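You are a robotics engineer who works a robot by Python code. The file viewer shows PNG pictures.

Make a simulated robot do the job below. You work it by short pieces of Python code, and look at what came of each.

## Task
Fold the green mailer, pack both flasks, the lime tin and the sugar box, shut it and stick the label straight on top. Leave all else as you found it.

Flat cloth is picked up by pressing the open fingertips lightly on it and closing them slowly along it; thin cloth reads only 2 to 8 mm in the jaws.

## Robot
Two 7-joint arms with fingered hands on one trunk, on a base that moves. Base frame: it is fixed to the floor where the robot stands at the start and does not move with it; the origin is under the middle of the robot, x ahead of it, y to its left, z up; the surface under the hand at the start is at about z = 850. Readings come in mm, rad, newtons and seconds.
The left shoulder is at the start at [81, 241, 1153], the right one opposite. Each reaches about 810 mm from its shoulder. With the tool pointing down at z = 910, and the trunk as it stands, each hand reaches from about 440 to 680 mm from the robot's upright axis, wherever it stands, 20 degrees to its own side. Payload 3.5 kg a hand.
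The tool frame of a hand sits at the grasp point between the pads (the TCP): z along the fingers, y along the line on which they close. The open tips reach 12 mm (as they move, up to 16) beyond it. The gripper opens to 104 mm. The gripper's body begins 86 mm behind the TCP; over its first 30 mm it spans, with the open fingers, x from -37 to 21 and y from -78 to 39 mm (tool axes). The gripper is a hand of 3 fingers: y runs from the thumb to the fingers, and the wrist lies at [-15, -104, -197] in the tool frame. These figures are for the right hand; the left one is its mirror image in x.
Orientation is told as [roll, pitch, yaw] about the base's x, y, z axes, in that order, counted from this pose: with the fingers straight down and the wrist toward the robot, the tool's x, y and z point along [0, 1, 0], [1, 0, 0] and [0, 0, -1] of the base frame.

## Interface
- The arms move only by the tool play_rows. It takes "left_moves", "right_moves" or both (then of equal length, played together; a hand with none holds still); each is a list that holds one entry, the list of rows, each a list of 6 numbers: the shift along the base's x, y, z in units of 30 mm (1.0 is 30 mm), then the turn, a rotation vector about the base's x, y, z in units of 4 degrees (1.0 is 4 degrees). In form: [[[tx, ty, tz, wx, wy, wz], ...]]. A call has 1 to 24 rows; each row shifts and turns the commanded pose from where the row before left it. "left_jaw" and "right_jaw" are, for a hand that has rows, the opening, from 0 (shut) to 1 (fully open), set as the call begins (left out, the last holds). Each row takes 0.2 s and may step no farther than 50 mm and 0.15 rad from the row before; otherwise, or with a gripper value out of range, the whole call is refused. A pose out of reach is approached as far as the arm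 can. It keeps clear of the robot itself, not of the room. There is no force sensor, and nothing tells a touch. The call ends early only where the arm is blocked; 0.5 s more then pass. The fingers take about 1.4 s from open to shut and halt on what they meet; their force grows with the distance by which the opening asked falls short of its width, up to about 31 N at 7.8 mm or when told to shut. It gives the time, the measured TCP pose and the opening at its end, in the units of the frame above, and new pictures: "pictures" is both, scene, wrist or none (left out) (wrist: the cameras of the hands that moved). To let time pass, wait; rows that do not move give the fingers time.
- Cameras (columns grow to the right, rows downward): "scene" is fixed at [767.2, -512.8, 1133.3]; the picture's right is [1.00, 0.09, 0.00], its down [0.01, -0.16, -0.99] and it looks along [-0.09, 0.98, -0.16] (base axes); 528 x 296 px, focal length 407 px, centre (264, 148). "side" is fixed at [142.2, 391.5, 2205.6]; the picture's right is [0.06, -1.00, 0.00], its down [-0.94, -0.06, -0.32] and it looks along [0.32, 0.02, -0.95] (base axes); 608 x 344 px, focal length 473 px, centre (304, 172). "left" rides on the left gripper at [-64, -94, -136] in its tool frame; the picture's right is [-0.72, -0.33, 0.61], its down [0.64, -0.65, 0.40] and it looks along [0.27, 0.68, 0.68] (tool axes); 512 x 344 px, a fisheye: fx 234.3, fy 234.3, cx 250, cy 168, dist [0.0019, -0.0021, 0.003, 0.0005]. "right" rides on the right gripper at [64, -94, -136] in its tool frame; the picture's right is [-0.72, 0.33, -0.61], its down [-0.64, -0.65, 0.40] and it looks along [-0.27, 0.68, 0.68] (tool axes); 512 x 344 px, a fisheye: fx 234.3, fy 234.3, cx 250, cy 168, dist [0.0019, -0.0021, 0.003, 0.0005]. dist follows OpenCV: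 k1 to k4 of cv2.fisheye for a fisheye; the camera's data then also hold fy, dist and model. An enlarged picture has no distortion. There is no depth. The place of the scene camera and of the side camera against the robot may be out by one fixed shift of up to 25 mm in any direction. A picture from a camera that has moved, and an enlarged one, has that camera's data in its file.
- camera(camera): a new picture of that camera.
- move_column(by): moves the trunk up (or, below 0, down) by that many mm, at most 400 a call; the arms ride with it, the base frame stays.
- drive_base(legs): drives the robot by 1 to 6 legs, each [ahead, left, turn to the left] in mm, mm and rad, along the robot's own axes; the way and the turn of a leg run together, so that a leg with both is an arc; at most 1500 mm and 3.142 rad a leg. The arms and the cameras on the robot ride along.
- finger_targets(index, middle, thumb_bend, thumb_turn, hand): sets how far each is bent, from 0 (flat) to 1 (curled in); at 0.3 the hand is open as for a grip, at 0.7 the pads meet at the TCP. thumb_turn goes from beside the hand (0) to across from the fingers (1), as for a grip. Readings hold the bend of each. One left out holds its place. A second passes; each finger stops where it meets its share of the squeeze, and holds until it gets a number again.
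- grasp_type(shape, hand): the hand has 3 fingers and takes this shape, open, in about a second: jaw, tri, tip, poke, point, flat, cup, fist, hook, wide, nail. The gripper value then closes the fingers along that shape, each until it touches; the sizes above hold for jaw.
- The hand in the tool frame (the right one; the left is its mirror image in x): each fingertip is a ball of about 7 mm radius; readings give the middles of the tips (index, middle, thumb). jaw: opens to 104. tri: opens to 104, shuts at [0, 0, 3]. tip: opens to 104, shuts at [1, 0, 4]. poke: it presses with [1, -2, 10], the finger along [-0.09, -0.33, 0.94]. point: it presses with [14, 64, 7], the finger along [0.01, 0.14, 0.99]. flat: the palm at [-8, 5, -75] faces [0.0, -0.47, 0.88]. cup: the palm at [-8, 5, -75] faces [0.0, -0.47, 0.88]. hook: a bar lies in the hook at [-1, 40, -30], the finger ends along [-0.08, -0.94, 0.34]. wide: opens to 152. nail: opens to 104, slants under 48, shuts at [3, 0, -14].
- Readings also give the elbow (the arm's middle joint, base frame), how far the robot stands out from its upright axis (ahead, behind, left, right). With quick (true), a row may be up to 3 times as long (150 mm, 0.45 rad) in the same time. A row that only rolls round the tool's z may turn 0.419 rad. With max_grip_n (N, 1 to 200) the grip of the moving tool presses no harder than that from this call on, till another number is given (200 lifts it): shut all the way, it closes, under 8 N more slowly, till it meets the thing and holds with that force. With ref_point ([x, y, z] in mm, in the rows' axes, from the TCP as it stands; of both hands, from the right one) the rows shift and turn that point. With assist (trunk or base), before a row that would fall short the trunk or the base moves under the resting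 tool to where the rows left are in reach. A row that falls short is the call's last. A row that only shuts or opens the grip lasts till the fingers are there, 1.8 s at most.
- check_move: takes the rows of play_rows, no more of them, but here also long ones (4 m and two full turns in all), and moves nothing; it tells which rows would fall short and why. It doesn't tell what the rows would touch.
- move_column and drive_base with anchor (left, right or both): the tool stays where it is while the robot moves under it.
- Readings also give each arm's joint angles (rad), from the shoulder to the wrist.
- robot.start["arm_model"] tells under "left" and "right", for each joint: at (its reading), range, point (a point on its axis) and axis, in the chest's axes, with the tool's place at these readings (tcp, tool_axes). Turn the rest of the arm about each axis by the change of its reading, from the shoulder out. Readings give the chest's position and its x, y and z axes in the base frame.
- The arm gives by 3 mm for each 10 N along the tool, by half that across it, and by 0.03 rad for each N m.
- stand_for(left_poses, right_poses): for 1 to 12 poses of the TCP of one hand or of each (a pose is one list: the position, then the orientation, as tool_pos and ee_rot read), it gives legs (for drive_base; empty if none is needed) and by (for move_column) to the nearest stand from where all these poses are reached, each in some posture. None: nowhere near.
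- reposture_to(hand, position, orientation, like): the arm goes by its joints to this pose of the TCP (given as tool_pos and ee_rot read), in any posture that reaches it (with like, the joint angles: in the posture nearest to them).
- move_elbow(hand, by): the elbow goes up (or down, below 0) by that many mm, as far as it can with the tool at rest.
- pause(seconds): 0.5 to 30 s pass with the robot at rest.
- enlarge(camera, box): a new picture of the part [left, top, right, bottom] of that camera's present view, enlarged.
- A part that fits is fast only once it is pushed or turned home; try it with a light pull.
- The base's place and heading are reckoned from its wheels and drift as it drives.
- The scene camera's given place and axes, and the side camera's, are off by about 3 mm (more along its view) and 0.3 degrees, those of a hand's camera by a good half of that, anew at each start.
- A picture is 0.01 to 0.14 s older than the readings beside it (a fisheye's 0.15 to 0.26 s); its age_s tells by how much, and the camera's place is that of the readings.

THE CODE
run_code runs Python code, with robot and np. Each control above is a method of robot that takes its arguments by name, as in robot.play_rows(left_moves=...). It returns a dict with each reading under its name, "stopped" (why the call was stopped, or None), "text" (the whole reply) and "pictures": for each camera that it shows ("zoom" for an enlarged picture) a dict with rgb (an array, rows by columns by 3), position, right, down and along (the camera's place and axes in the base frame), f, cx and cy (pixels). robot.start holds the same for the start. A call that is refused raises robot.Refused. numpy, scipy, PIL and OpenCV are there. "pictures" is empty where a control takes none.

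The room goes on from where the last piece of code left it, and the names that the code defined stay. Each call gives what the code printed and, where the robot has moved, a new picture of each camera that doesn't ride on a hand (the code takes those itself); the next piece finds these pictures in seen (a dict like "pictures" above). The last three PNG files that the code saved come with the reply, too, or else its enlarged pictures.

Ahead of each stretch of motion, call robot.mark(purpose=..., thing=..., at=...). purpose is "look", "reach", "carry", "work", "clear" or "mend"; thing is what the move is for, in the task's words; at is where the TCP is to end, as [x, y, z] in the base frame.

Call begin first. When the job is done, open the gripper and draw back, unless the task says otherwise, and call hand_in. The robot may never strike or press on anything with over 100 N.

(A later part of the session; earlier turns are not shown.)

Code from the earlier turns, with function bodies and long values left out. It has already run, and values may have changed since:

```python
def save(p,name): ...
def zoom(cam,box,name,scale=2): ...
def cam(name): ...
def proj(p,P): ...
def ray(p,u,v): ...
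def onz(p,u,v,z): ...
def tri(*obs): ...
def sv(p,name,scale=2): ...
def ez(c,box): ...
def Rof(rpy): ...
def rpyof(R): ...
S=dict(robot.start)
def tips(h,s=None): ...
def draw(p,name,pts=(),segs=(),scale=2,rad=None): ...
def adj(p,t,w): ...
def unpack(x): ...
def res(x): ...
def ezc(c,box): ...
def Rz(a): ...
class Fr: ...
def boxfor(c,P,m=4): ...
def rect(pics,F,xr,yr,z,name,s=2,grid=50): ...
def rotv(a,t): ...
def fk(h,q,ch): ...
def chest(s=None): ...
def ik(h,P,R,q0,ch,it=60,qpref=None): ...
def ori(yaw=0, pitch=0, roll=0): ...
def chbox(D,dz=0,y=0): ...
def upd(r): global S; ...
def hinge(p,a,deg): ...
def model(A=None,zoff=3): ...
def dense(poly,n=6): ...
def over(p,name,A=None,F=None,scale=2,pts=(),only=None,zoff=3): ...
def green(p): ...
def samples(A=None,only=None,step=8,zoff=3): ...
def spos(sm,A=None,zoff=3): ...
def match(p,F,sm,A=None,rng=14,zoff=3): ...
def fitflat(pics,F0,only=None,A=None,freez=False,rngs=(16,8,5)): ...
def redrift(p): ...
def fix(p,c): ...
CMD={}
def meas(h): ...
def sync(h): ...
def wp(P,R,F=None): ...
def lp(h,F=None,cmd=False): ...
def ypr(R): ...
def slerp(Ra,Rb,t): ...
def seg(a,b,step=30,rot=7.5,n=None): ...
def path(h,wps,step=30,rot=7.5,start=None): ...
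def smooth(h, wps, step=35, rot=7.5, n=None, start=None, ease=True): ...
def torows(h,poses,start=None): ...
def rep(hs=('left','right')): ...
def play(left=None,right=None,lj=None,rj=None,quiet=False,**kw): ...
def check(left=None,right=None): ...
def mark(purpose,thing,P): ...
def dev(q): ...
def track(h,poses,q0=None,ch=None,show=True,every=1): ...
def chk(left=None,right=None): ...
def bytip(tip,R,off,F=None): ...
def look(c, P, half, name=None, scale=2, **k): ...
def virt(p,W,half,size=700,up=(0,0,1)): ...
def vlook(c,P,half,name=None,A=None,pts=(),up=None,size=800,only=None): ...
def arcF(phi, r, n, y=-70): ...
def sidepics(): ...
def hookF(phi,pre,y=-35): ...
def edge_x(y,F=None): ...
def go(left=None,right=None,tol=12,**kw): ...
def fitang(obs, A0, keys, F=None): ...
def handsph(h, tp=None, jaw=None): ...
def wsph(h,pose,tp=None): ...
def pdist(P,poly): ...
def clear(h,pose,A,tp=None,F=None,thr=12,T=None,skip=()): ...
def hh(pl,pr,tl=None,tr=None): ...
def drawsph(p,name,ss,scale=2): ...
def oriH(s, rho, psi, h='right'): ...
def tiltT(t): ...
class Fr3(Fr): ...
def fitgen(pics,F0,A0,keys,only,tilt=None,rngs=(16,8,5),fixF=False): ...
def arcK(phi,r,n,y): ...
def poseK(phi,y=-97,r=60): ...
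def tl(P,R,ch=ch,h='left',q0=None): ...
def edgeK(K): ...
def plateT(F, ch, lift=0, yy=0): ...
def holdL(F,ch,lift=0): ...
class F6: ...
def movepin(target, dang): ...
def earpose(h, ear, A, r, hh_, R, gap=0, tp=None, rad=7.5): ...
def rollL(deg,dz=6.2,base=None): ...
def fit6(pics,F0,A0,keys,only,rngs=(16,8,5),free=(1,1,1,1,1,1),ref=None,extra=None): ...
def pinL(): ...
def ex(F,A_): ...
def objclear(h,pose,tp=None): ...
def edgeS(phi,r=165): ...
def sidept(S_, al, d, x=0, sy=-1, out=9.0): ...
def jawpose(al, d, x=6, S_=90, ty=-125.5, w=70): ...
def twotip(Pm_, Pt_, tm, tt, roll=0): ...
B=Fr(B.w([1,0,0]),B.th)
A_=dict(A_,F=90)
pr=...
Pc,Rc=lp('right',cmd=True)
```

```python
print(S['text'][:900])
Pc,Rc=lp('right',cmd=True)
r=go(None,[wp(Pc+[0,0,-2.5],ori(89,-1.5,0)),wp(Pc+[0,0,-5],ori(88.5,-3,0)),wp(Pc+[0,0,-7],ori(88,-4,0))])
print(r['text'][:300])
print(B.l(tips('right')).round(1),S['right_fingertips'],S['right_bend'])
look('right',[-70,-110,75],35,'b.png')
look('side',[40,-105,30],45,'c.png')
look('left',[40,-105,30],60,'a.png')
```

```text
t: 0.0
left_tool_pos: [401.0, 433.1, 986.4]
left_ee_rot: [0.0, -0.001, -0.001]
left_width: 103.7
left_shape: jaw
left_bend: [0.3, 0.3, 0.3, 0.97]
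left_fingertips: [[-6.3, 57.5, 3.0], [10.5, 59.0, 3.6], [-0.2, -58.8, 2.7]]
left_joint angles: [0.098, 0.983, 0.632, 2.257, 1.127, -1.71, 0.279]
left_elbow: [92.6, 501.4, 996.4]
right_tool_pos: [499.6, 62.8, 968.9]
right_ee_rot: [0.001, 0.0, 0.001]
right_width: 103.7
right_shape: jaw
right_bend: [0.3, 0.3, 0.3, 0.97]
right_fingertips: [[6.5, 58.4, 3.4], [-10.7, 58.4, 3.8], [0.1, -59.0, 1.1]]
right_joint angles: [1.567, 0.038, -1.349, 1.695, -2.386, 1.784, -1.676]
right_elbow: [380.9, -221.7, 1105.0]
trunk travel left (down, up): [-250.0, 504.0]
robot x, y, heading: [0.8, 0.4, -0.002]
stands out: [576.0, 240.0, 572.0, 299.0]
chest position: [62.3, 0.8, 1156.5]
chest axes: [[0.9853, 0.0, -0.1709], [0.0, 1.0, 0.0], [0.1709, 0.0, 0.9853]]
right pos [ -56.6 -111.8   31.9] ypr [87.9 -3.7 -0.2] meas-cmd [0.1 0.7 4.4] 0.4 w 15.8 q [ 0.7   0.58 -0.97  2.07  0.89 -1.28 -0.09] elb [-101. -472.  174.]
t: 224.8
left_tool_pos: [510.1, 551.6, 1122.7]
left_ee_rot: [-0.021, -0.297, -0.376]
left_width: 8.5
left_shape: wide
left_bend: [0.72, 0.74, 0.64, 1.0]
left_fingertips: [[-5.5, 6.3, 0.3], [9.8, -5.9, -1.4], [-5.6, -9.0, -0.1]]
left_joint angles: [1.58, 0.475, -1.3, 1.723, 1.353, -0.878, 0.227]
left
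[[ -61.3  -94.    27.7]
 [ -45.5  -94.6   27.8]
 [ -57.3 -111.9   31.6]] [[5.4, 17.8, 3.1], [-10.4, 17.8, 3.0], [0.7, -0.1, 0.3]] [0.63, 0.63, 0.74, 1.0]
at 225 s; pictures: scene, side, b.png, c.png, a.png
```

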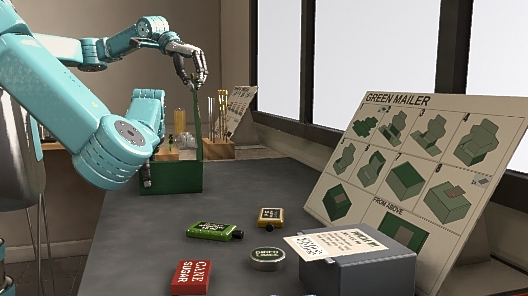

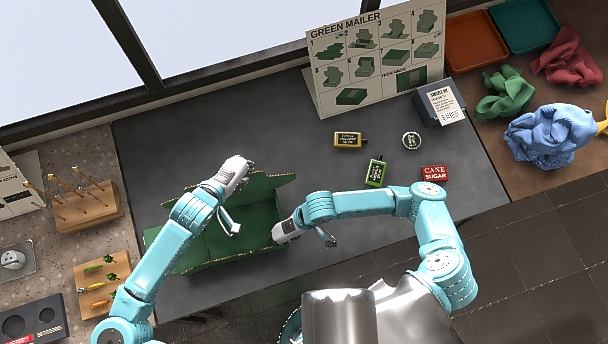

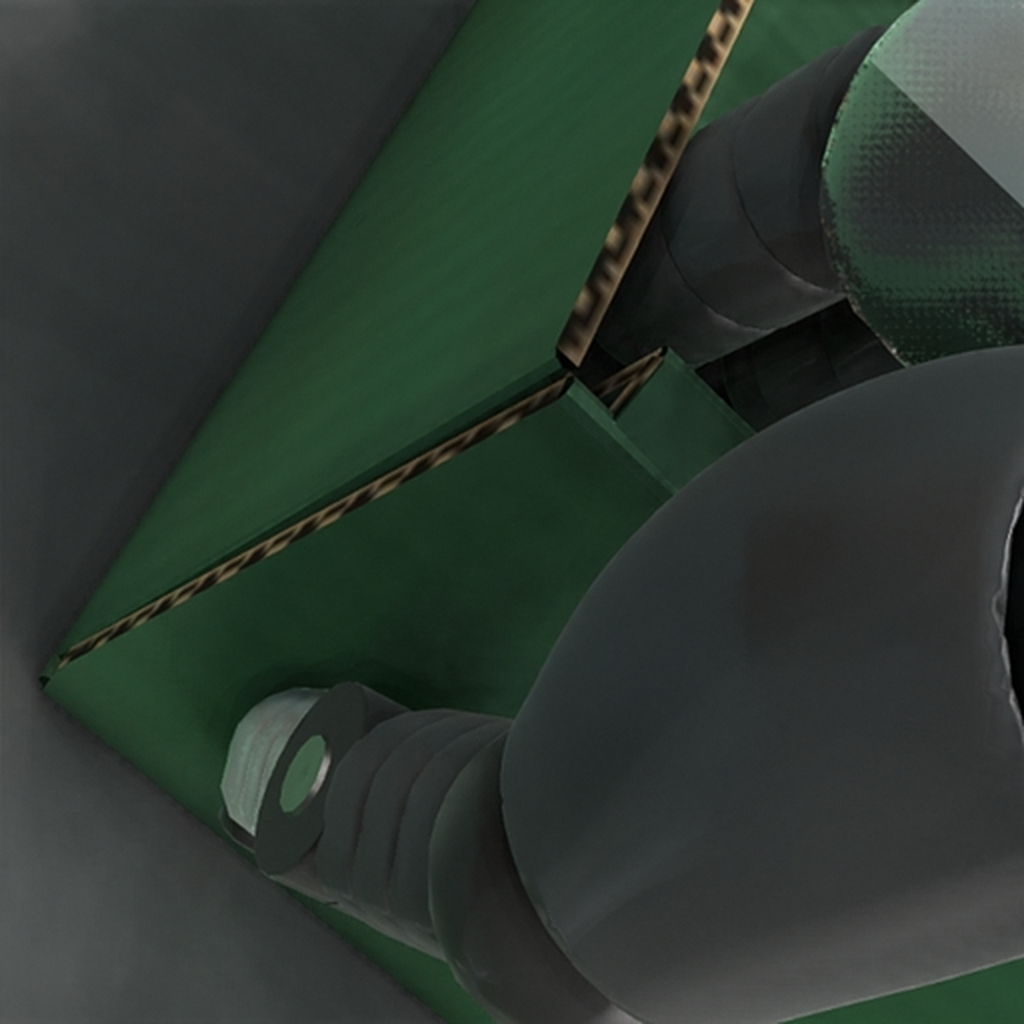

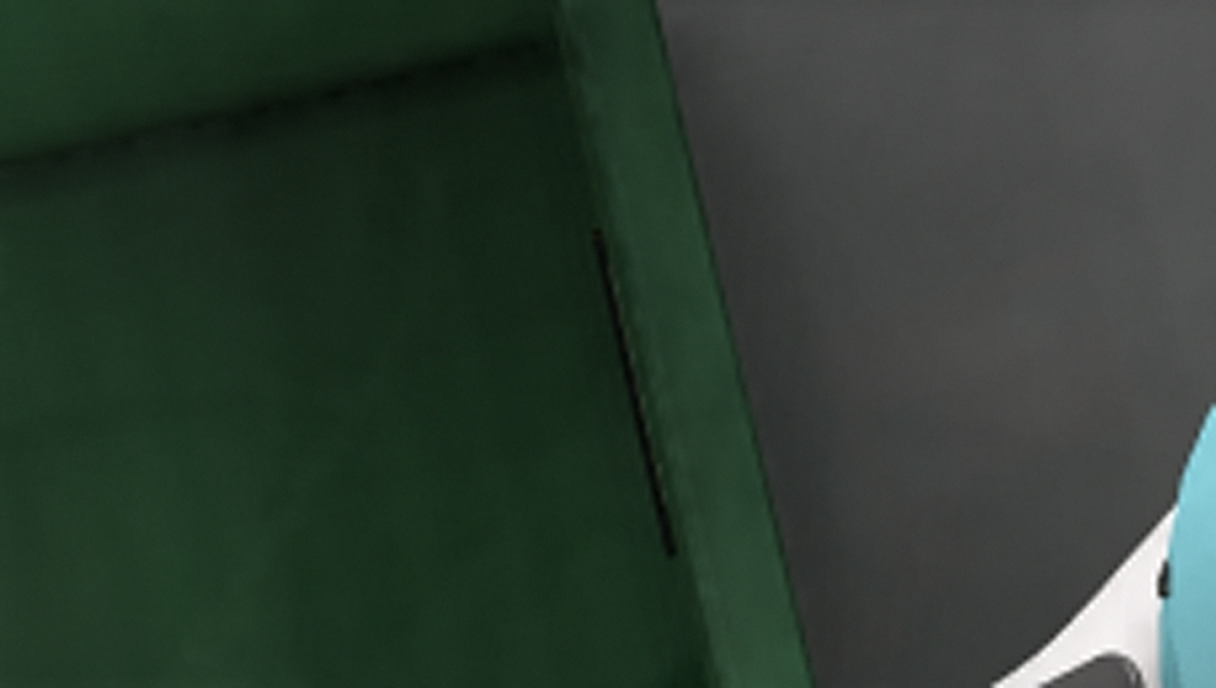

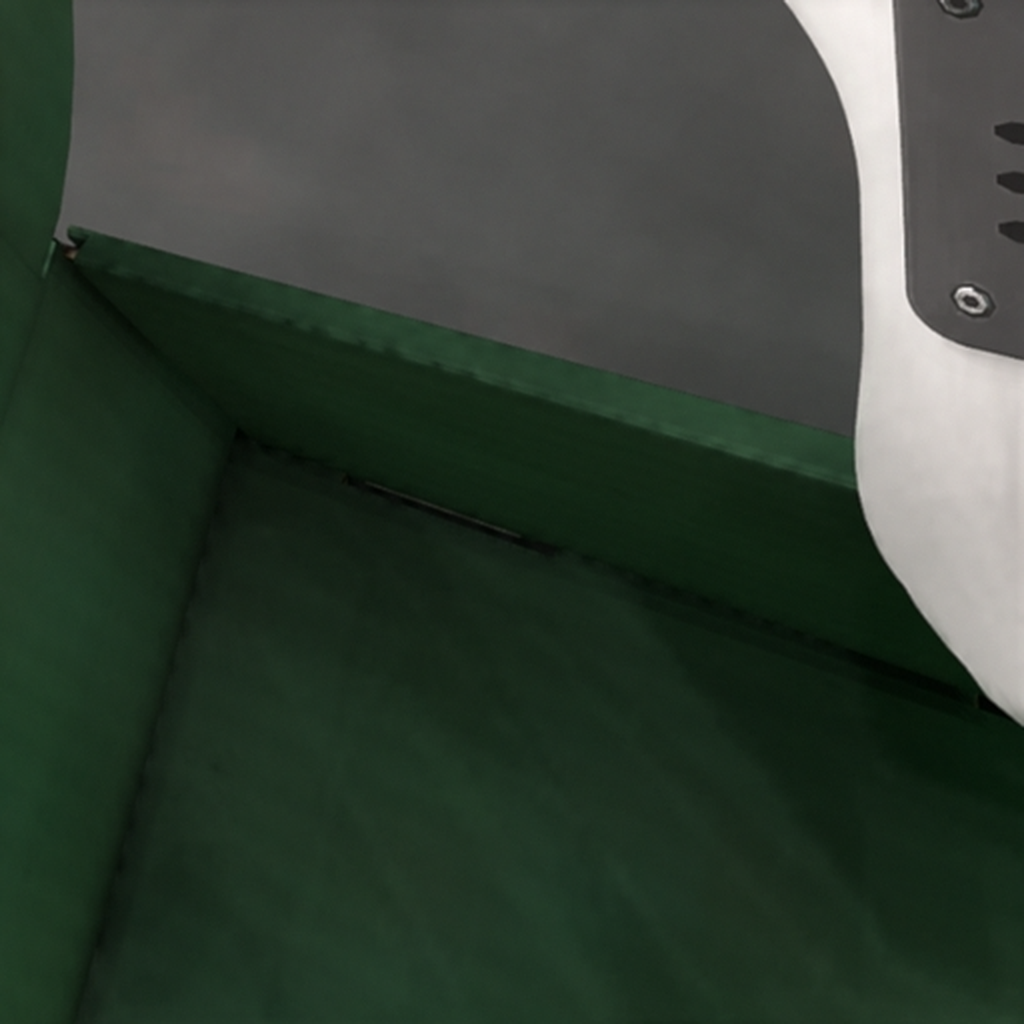

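```python
print('\n'.join(l for l in r['text'].split('\n') if not l.startswith(('left_','right_'))))
print([k for k in r.keys()])
pics=[ezc('side',[140,200,280,310]),ezc('side',[170,170,320,280]),ezc('scene',[120,140,220,210])]
A=dict(F=89,K=89,L=1.7,T=5.5,Fl=-11,Fr=90,Kr=90,Sr=90,Pr=85,Ir=95)
F0=F6(B.w([4,8,0]),B.R@Rz(np.radians(-4.5)))
F2,A2=fit6(pics,F0,A,['F'],['Sl','Il','F','Fl'],rngs=(20,10,8,5),free=(1,1,0,0,0,1))
B=Fr([F2.o[0],F2.o[1],B.o[2]],F2.th)
z=look('left',[40,-108,3],24);a=z['rgb'].astype(float);z['rgb']=np.clip(255*(a/255)**0.5,0,255).astype(np.uint8);sv(z,'a.png')
look('scene',[70,-112,78],26,'b.png',A=A)
over(ezc('side',[130,110,400,310]),'c.png',A=A)
```

```text
t: 224.8
right joints allow a turn about the tool's z of: [1.745, -3.316]
trunk travel left (down, up): [-331.0, 423.0]
robot x, y, heading: [83.6, 258.1, 0.673]
stands out: [549.0, 240.0, 421.0, 457.0]
chest position: [111.3, 283.1, 1236.7]
chest axes: [[0.7779, 0.6198, -0.1031], [-0.6231, 0.7821, 0.0001], [0.0807, 0.0642, 0.9947]]
['stopped', 'text', 't', 'left_tool_pos', 'left_ee_rot', 'left_width', 'left_shape', 'left_bend', 'left_fingertips', 'left_joint angles', 'left_elbow', 'right_tool_pos', 'right_ee_rot', 'right_width', 'right_shape', 'right_bend', 'right_fingertips', 'right_joint angles', 'right_elbow', "right joints allow a turn about the tool's z of", 'trunk travel left (down, up)', 'robot x, y, heading', 'stands out', 'chest position', 'chest axes', 'pictures']
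pos [5.2 3.  0. ] rot xyz [ 0.    0.   -3.66] {'F': 88.7} n [75, 67, 17] med 0.38
at 225 s; pictures: a.png, b.png, c.png
```

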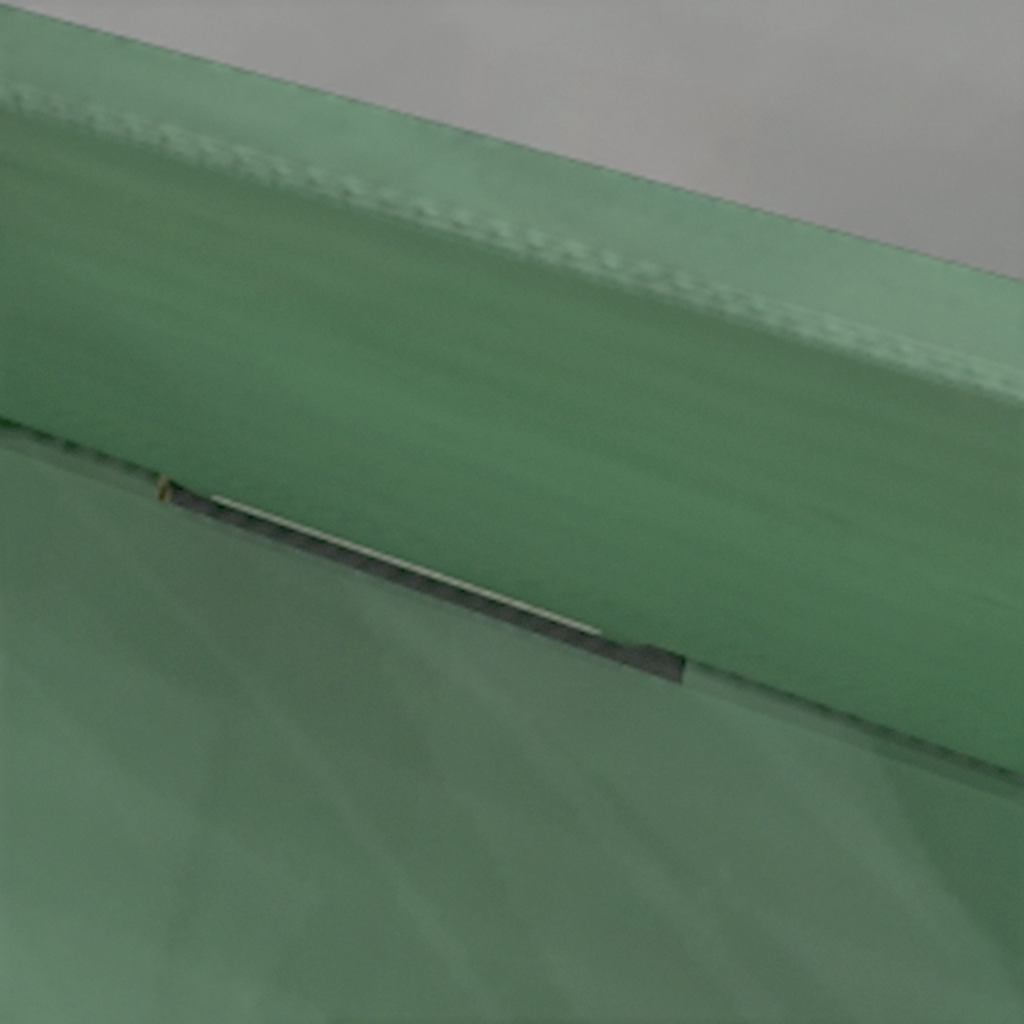

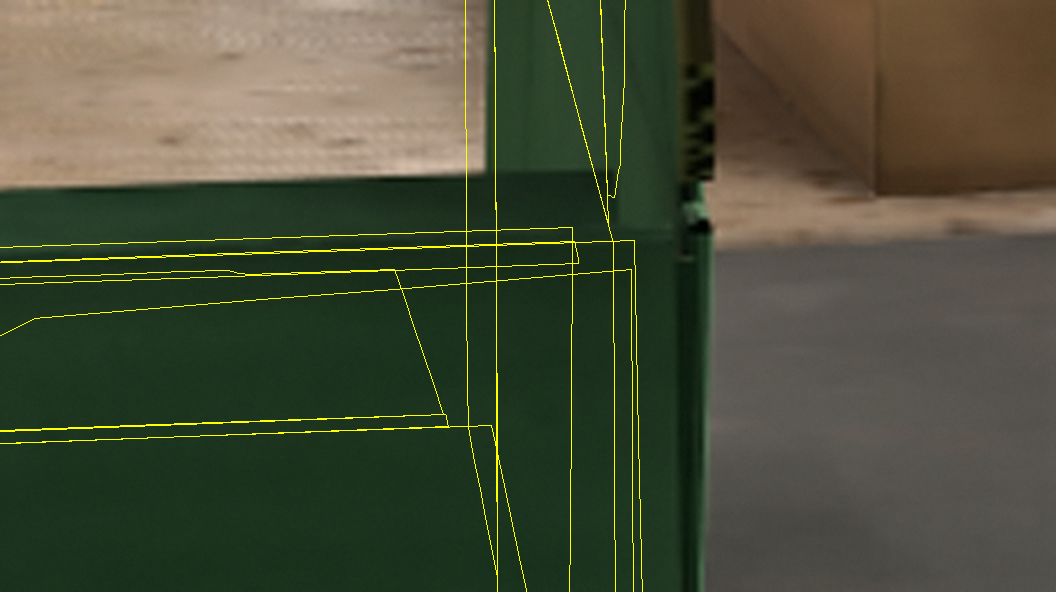

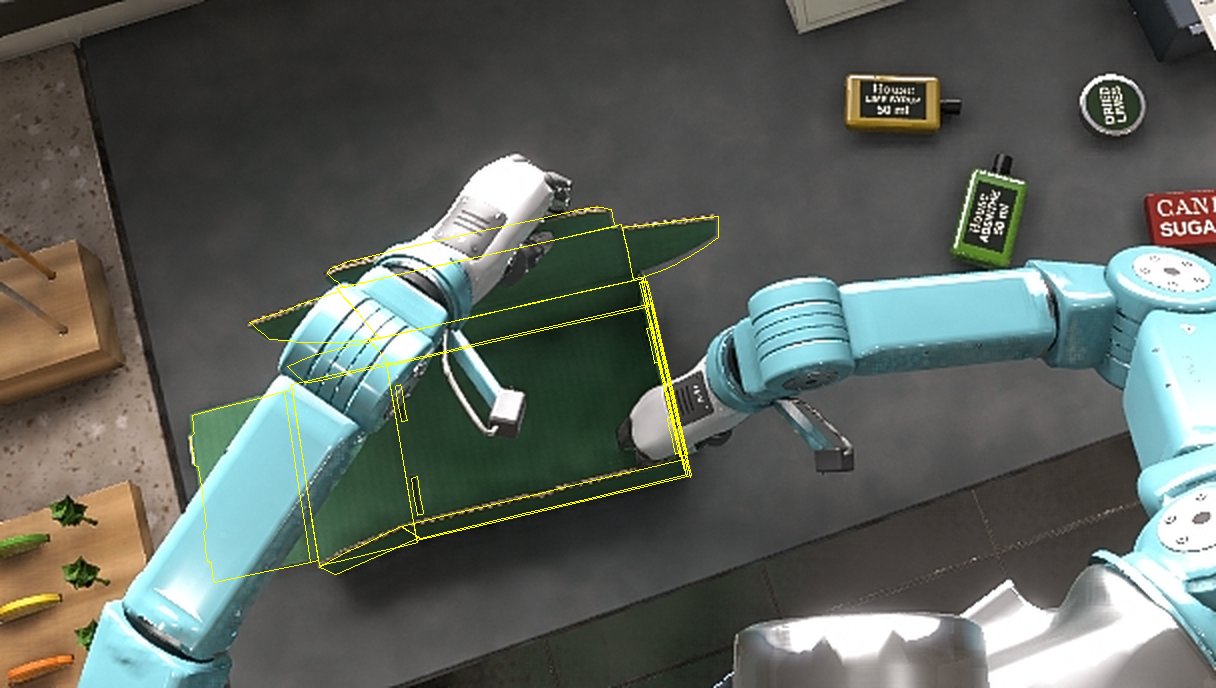

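```python
mark('work','right inner wall of the green mailer',CMD['right'][0])
Pc,Rc=lp('right',cmd=True);print(Pc,ypr(Rc))
go(None,[wp(Pc+[0,1,3],ori(90,-1,0))],rj=0.30,max_grip_n=200)
print(B.l(tips('right')).round(1),S['right_fingertips'],S['right_bend'])
z=look('left',[40,-108,3],24);a=z['rgb'].astype(float);z['rgb']=np.clip(255*(a/255)**0.5,0,255).astype(np.uint8);sv(z,'a.png')
look('scene',[70,-112,78],26,'b.png',A=A)
look('right',[-70,-110,75],35,'c.png')
```

```text
[ -54.319 -119.181   27.454] [91.657 -4.     0.   ]
right pos [ -54.3 -117.2   32.3] ypr [90.1 -1.3 -0.2] meas-cmd [-0.   0.9  1.8] 0.3 w 22.6 q [ 0.66  0.6  -0.95  2.09  0.87 -1.24 -0.08] elb [ -80. -487.  168.]
[[ -60.8  -94.7   29.5]
 [ -43.6  -94.5   27.9]
 [ -54.8 -122.1   32. ]] [[6.4, 22.6, 2.3], [-10.8, 22.8, 3.9], [0.5, -4.8, 0.4]] [0.58, 0.58, 0.75, 1.0]
at 227 s; pictures: scene, side, a.png, b.png, c.png
```

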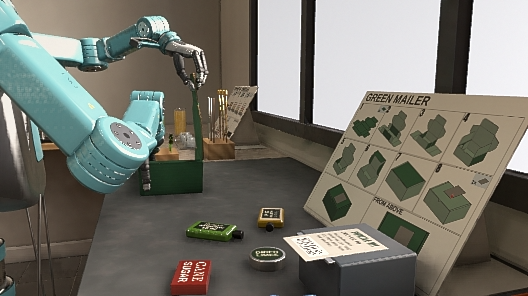

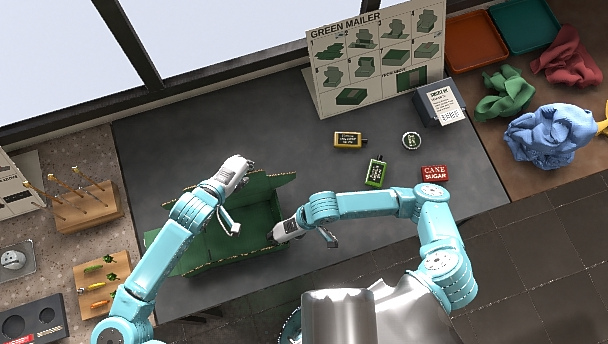

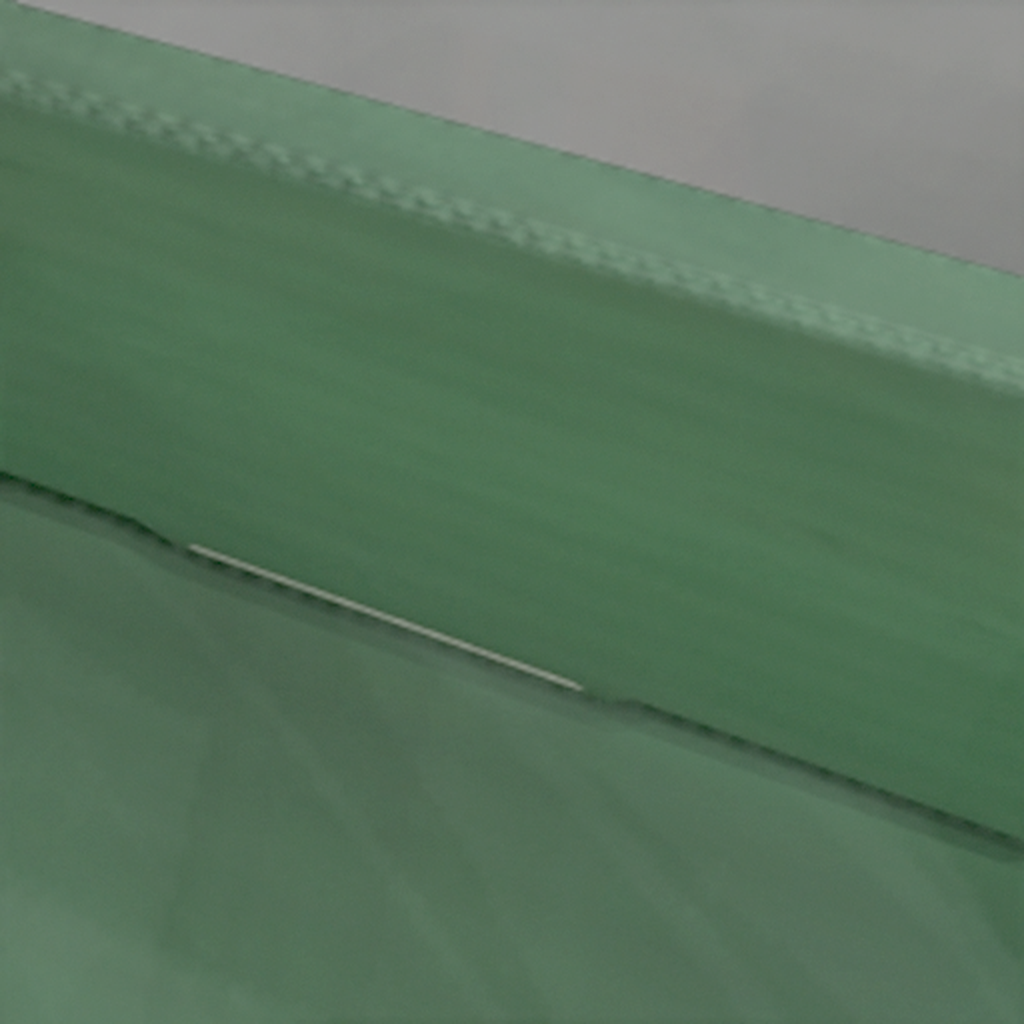

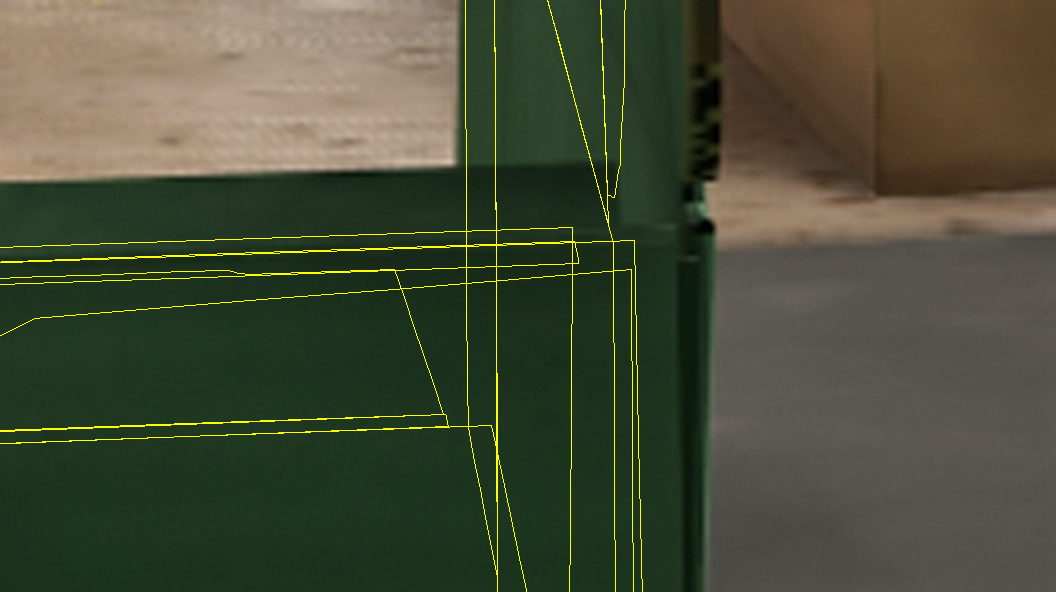

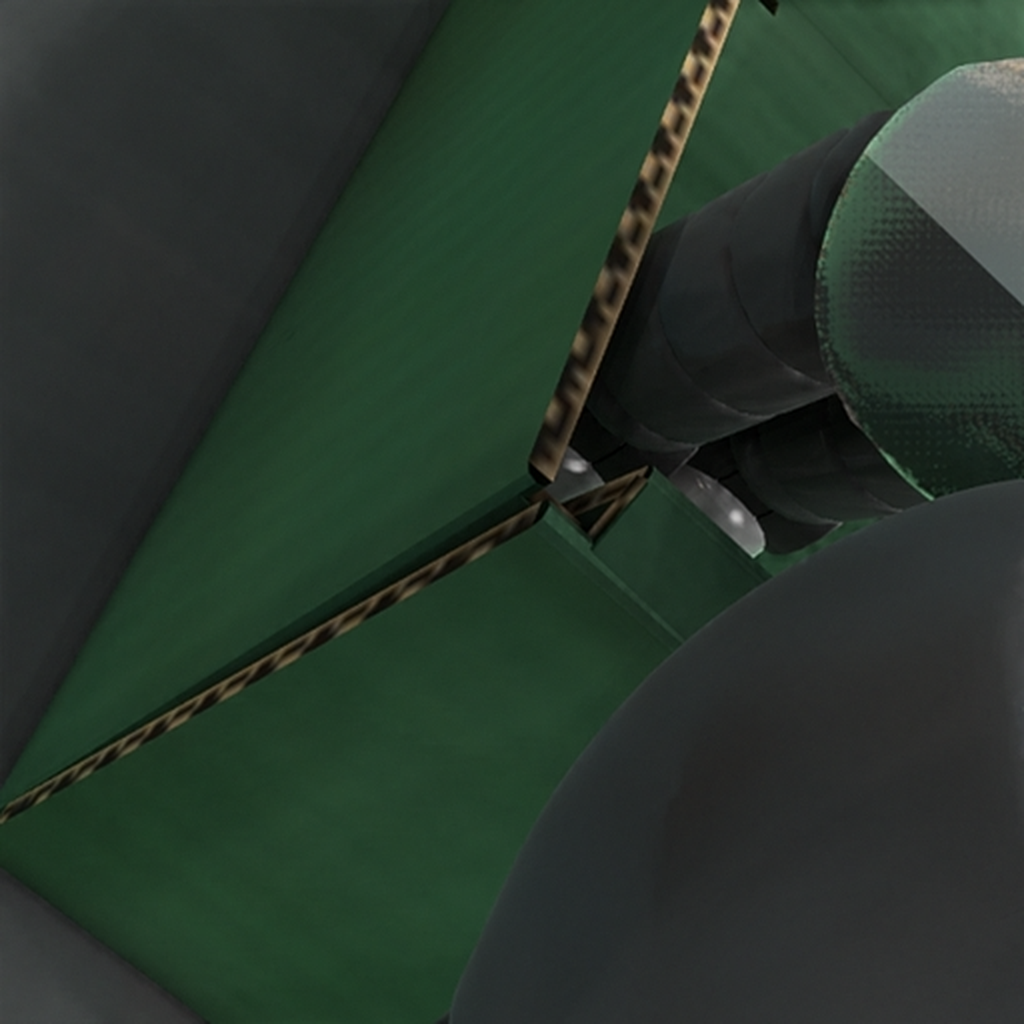

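```python
Pc,Rc=lp('right',cmd=True)
go(None,[wp(Pc+[0,-2,1],Rc)],rj=0.0,max_grip_n=200)
t=B.l(tips('right'));print(t.round(1),S['right_fingertips'])
tp_=np.array(S['right_fingertips']);cg=(tp_[2]+(tp_[0]+tp_[1])/2)/2
Pc,Rc=lp('right',cmd=True);C_=Pc+Rc@cg
pr=[bytip(C_+[0,0,dz],ori(90,pit,0),cg) for pit,dz in ((-5,-2),(-10,-4),(-15,-6),(-20,-8),(-24,-10))]
print(clear('right',pr[-1],A))
go(None,pr)
print(B.l(tips('right')).round(1),S['right_fingertips'],S['right_bend'])
def gam(z): a=z['rgb'].astype(float);z['rgb']=np.clip(255*(a/255)**0.5,0,255).astype(np.uint8);return z
sv(gam(look('left',[40,-108,3],24)),'a.png')
look('scene',[70,-112,78],26,'b.png',A=A)
look('right',[-70,-110,75],35,'c.png')
```

```text
right pos [ -55.2 -119.3   31.5] ypr [90.1 -1.4 -0.2] meas-cmd [-0.9  0.9  0. ] 0.4 w 28.5 q [ 0.66  0.6  -0.95  2.1   0.87 -1.23 -0.08] elb [ -80. -489.  171.]
[[ -62.4  -93.3   26.9]
 [ -44.4  -93.3   26.8]
 [ -54.8 -136.2   28.6]] [[7.2, 26.1, 4.0], [-10.8, 26.1, 4.1], [-0.3, -16.8, 3.3]]
{'base': (-3, (-10, 26, 4)), 'F': (-2, (13, 29, -74)), 'Fr': (0, (2, -32, -58)), 'Sr': (-4, (2, -32, -58)), 'Pr': (-4, (2, -32, -58)), 'Ir': (1, (2, -32, -58)), 'table': (0, (-10, 26, 4))}
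right pos [ -54.4 -118.3   25.1] ypr [ 90.3 -22.7  -0.2] meas-cmd [-0.1  0.1  2.2] 1.3 w 17.7 q [ 0.86  0.38 -1.09  1.9   0.86 -1.62  0.03] elb [ -52. -409.  185.]
[[ -59.9  -99.8   14. ]
 [ -44.3  -99.1   14. ]
 [ -54.9 -117.7   25.3]] [[5.4, 21.4, 3.1], [-10.2, 21.9, 2.9], [0.5, 0.4, -0.4]] [0.6, 0.59, 0.74, 1.0]
at 231 s; pictures: scene, side, a.png, b.png, c.png
```

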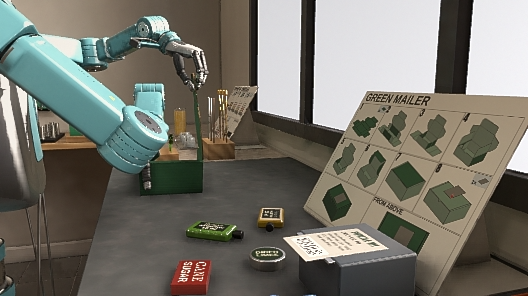

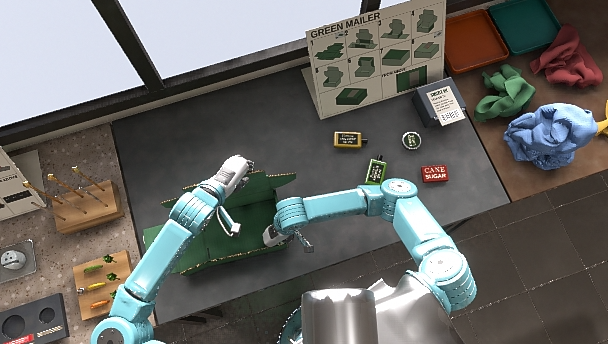

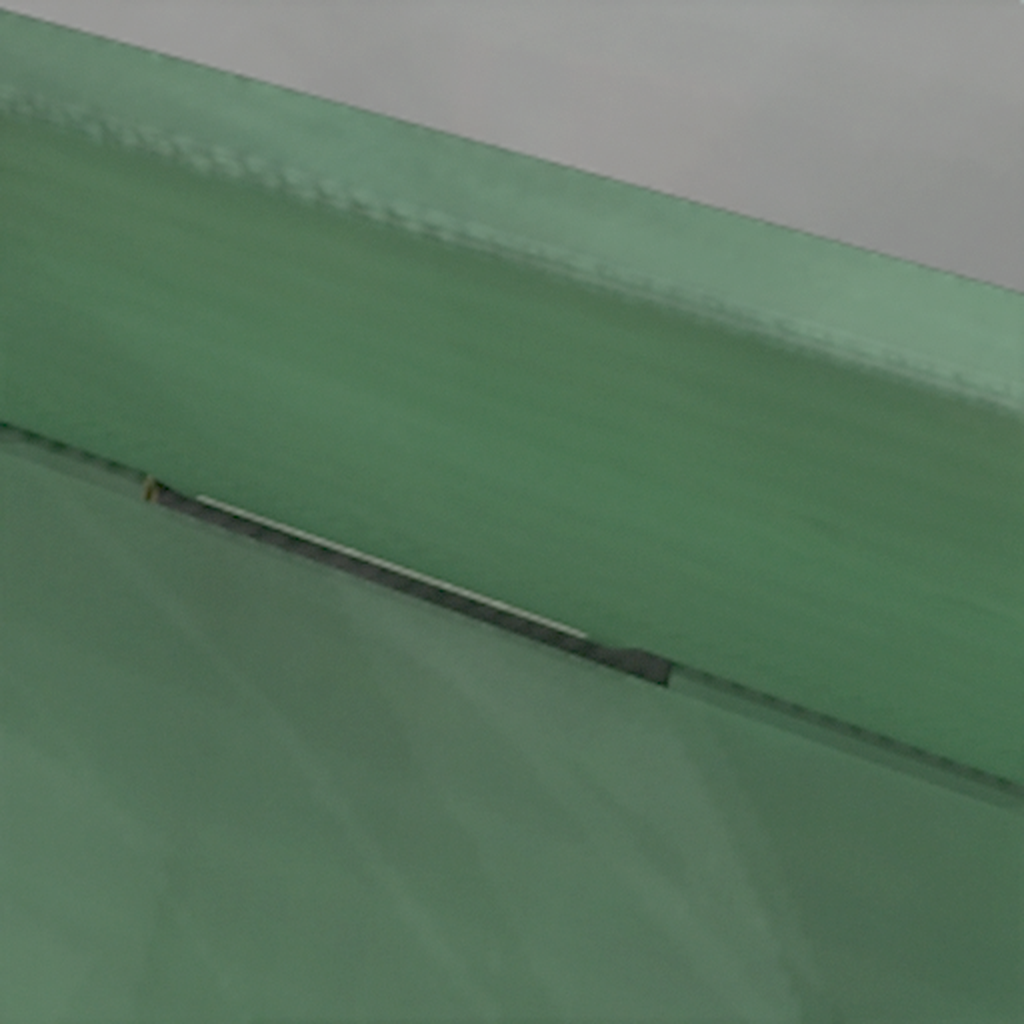

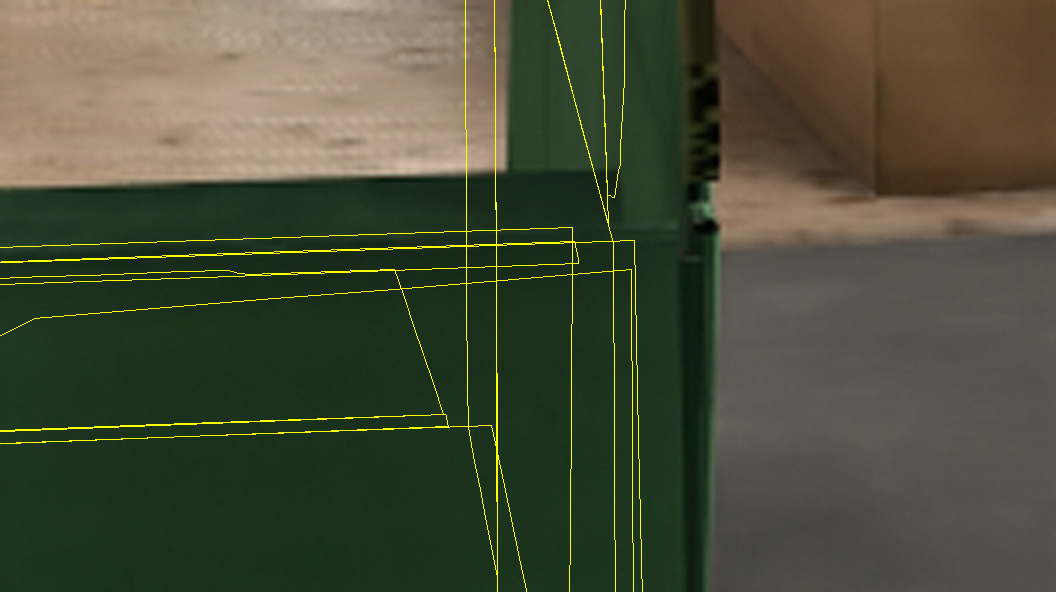

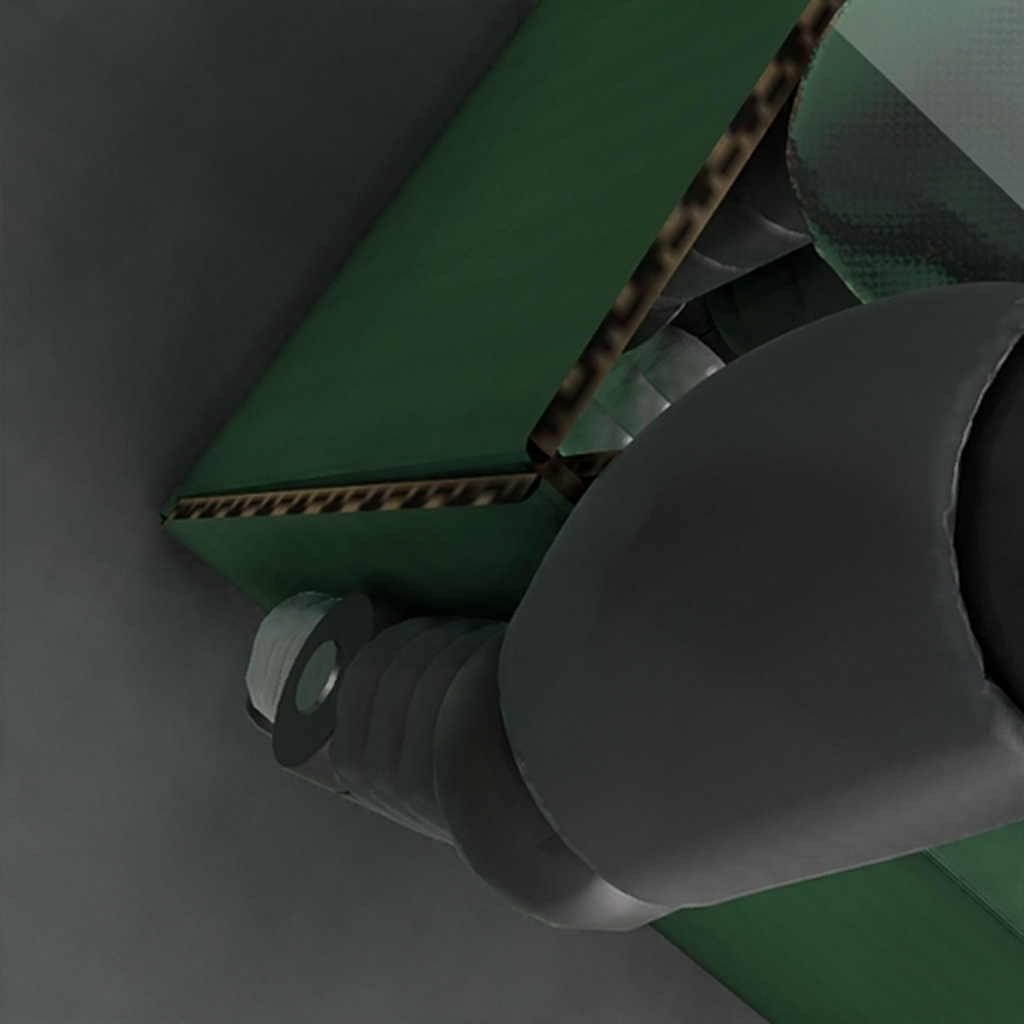

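```python
rep()
tl_=np.array([[6,29,4],[-11,29,4],[0,-30,3.]]);LT=np.array([2.5,29,4.])
Pc,Rc=lp('left',cmd=True)
Rp_=ori(-84,14,-7)
wps=[wp(Pc+[0,0,30],Rc),wp(Pc+[-2,0,62],Rc),wp([36,-52,335],ori(-52,16,-2)),wp([14,-70,230],ori(-72,15,-5)),bytip([30,-110,104],Rp_,LT)]
pl=smooth('left',wps,step=38)
for p in pl: print(B.l(p[0]).round(0),clear('left',p,A,tp=tl_,thr=14),hh(p,meas('right'),tl_))
print(chk(pl)); print(B.l(pl[-1][0]+pl[-1][1]@np.array([15,-104,-197])))
```

```text
left pos [ 74.  -46.8 273.6] ypr [-38.8  17.   -1.2] meas-cmd [1.1 2.2 6.8] 0.6 w 8.5 q [ 1.58  0.48 -1.3   1.72  1.35 -0.88  0.22] elb [-237.  251.  362.]
right pos [ -54.4 -118.3   25.1] ypr [ 90.3 -22.7  -0.2] meas-cmd [-0.1  0.1  2.2] 1.3 w 17.7 q [ 0.86  0.38 -1.09  1.9   0.86 -1.62  0.03] elb [ -52. -409.  185.]
[ 73. -49. 290.] {'T': (9, (0, -30, 3))} 79
[ 71. -49. 326.] {'T': (9, (0, -30, 3))} 90
[ 59. -49. 333.] {} 89
[ 39. -51. 335.] {} 81
[ 29. -56. 325.] {} 63
[ 21. -62. 291.] {'T': (13, (11, 33, -5))} 33
[ 15. -68. 249.] {} 10
[ 14. -71. 215.] {} 3
[ 14. -75. 182.] {'T': (8, (15, -68, -154))} 2
[ 16. -78. 149.] {'T': (-10, (15, -104, -197))} 5
[ 21. -80. 116.] {'L': (-3, (15, -62, -146)), 'T': (-22, (15, -104, -197))} 12
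[ 24. -81. 101.] {'L': (-14, (15, -86, -176)), 'T': (-28, (15, -104, -197)), 'Dl': (5, (15, -104, -197)), 'Sr': (11, (11, 29, 4)), 'Pr': (9, (11, 29, 4)), 'Ir': (9, (11, 29, 4))} 16
every row is in reach
[ 43.505  70.074 264.117]
at 231 s; pictures: scene, side
```

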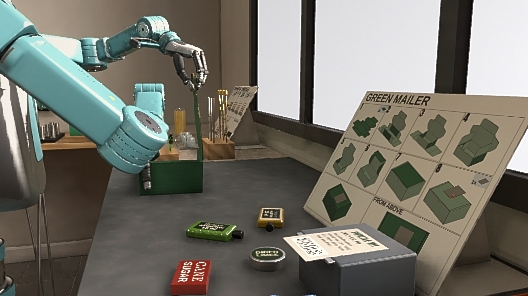

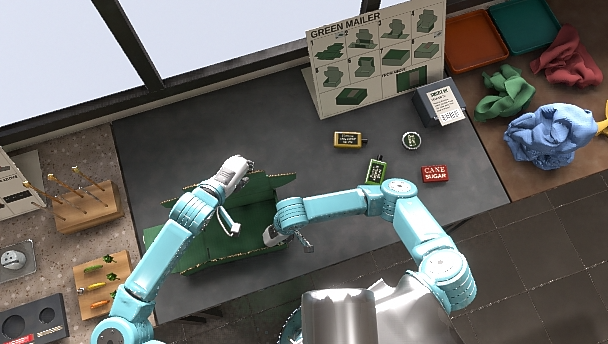

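```python
tp_=np.array(S['right_fingertips']);cg=(tp_[2]+(tp_[0]+tp_[1])/2)/2
PcR,RcR=lp('right',cmd=True);C_=PcR+RcR@cg;print(C_)
prR=[bytip(C_+[0,0,dz],ori(90.3,pit,0),cg) for pit,dz in ((-20,1.5),(-14,3),(-8,4),(-2,5),(2,5))]
for yaw,roll,x_ in ((-74,5,30),(-70,4,32),(-78,8,30)):
  Rp_=ori(yaw,14,roll)
  wps=[wp(Pc+[0,0,30],Rc),wp(Pc+[-2,0,62],Rc),wp([36,-52,335],ori(-50,16,0)),wp([14,-70,230],ori(-64,15,3)),bytip([x_,-110,104],Rp_,LT)]
  pl=smooth('left',wps,step=38)
  print(yaw,roll,[(clear('left',p,A,tp=tl_,thr=10),hh(p,prR[-1],tl_)) for p in pl[5:]],B.l(pl[-1][0]+pl[-1][1]@np.array([15,-104,-197])).round(0),chk(pl,prR))
```

```text
[ -53.369 -108.806   17.276]
-74 5 [({}, 108), ({}, 84), ({}, 66), ({}, 52), ({}, 39), ({}, 32), ({'Pr': (10, (-6, 29, 4)), 'Ir': (10, (-6, 29, 4))}, 30)] [-21.  60. 267.] every row is in reach
-70 4 [({}, 108), ({}, 84), ({}, 66), ({}, 52), ({}, 40), ({}, 34), ({}, 33)] [-28.  57. 267.] every row is in reach
-78 8 [({}, 108), ({}, 84), ({}, 66), ({}, 52), ({}, 39), ({}, 31), ({'Pr': (9, (-6, 29, 4)), 'Ir': (9, (-6, 29, 4))}, 28)] [-17.  62. 267.] every row is in reach
at 231 s; pictures: scene, side
```

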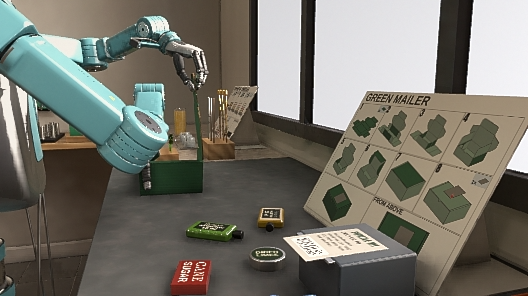

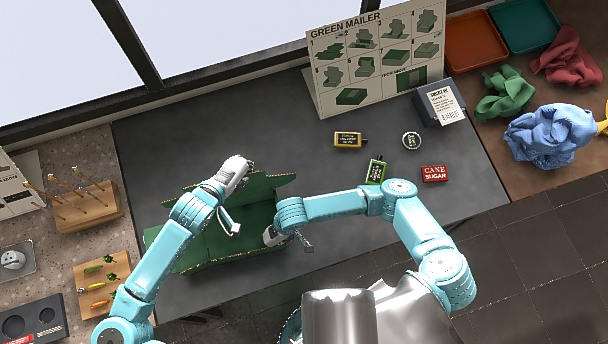

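```python
prR=[bytip(C_+[0,0,dz],ori(90.3,pit,0),cg) for pit,dz in ((-19,1),(-12,1.5),(-5,2),(1,2))]
go(None,prR,max_grip_n=14)
mark('clear','tuck of the green mailer',CMD['left'][0])
go([wp(Pc+[0,0,5],Rc)],lj=0.28)
print(S['left_fingertips'])
Rp_=ori(-78,14,6)
wps=[wp(Pc+[0,0,30],Rc),wp(Pc+[-2,0,62],Rc),wp([36,-52,335],ori(-50,16,0)),wp([14,-70,230],ori(-66,15,3)),bytip([30,-110,106],Rp_,LT)]
pl=smooth('left',wps,step=38)
mark('reach','top of the right side wall',pl[-1][0])
go(pl)
print(B.l(tips('left')).round(1),B.l(tips('right')).round(1),S['left_fingertips'],S['right_fingertips'])
over(ezc('side',[130,110,400,310]),'a.png',A=A)
look('scene',[30,-112,85],60,'b.png',A=A,pts=tips('left'))
look('left',[30,-110,85],50,'c.png')
```

```text
right pos [ -53.3 -119.4   22.2] ypr [90.2  0.6 -0.1] meas-cmd [0.9 0.4 1.8] 0.4 w 13.9 q [ 0.63  0.62 -0.95  2.08  0.87 -1.16 -0.11] elb [ -87. -494.  169.]
left pos [ 73.8 -46.5 273.7] ypr [-38.6  16.7  -1.3] meas-cmd [0.9 2.5 1.9] 0.4 w 11.6 q [ 1.58  0.47 -1.3   1.72  1.35 -0.88  0.23] elb [-238.  249.  365.]
[[-5.5, 8.8, -0.3], [10.9, -4.2, -0.7], [-6.3, -10.9, 0.5]]
left pos [ 24.2 -81.  101.1] ypr [-77.8  14.1   6.2] meas-cmd [ 2.4  1.  -1.5] 0.3 w 41.6 q [ 1.22  0.38 -1.31  1.51  1.73 -0.9  -0.92] elb [-245.  220.  268.]
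[[  24.6 -109.4  103. ]
 [  39.6 -105.6  105.2]
 [  19.3  -54.4   91.2]] [[ -59.1  -98.9   18. ]
 [ -43.   -96.9   19.7]
 [ -54.5 -117.3   21. ]] [[-5.4, 27.6, 4.4], [10.3, 27.2, 3.7], [-0.2, -28.6, 3.0]] [[5.9, 18.2, 3.5], [-10.2, 20.1, 1.8], [1.4, -0.2, 0.3]]
at 236 s; pictures: scene, side, a.png, b.png, c.png
```

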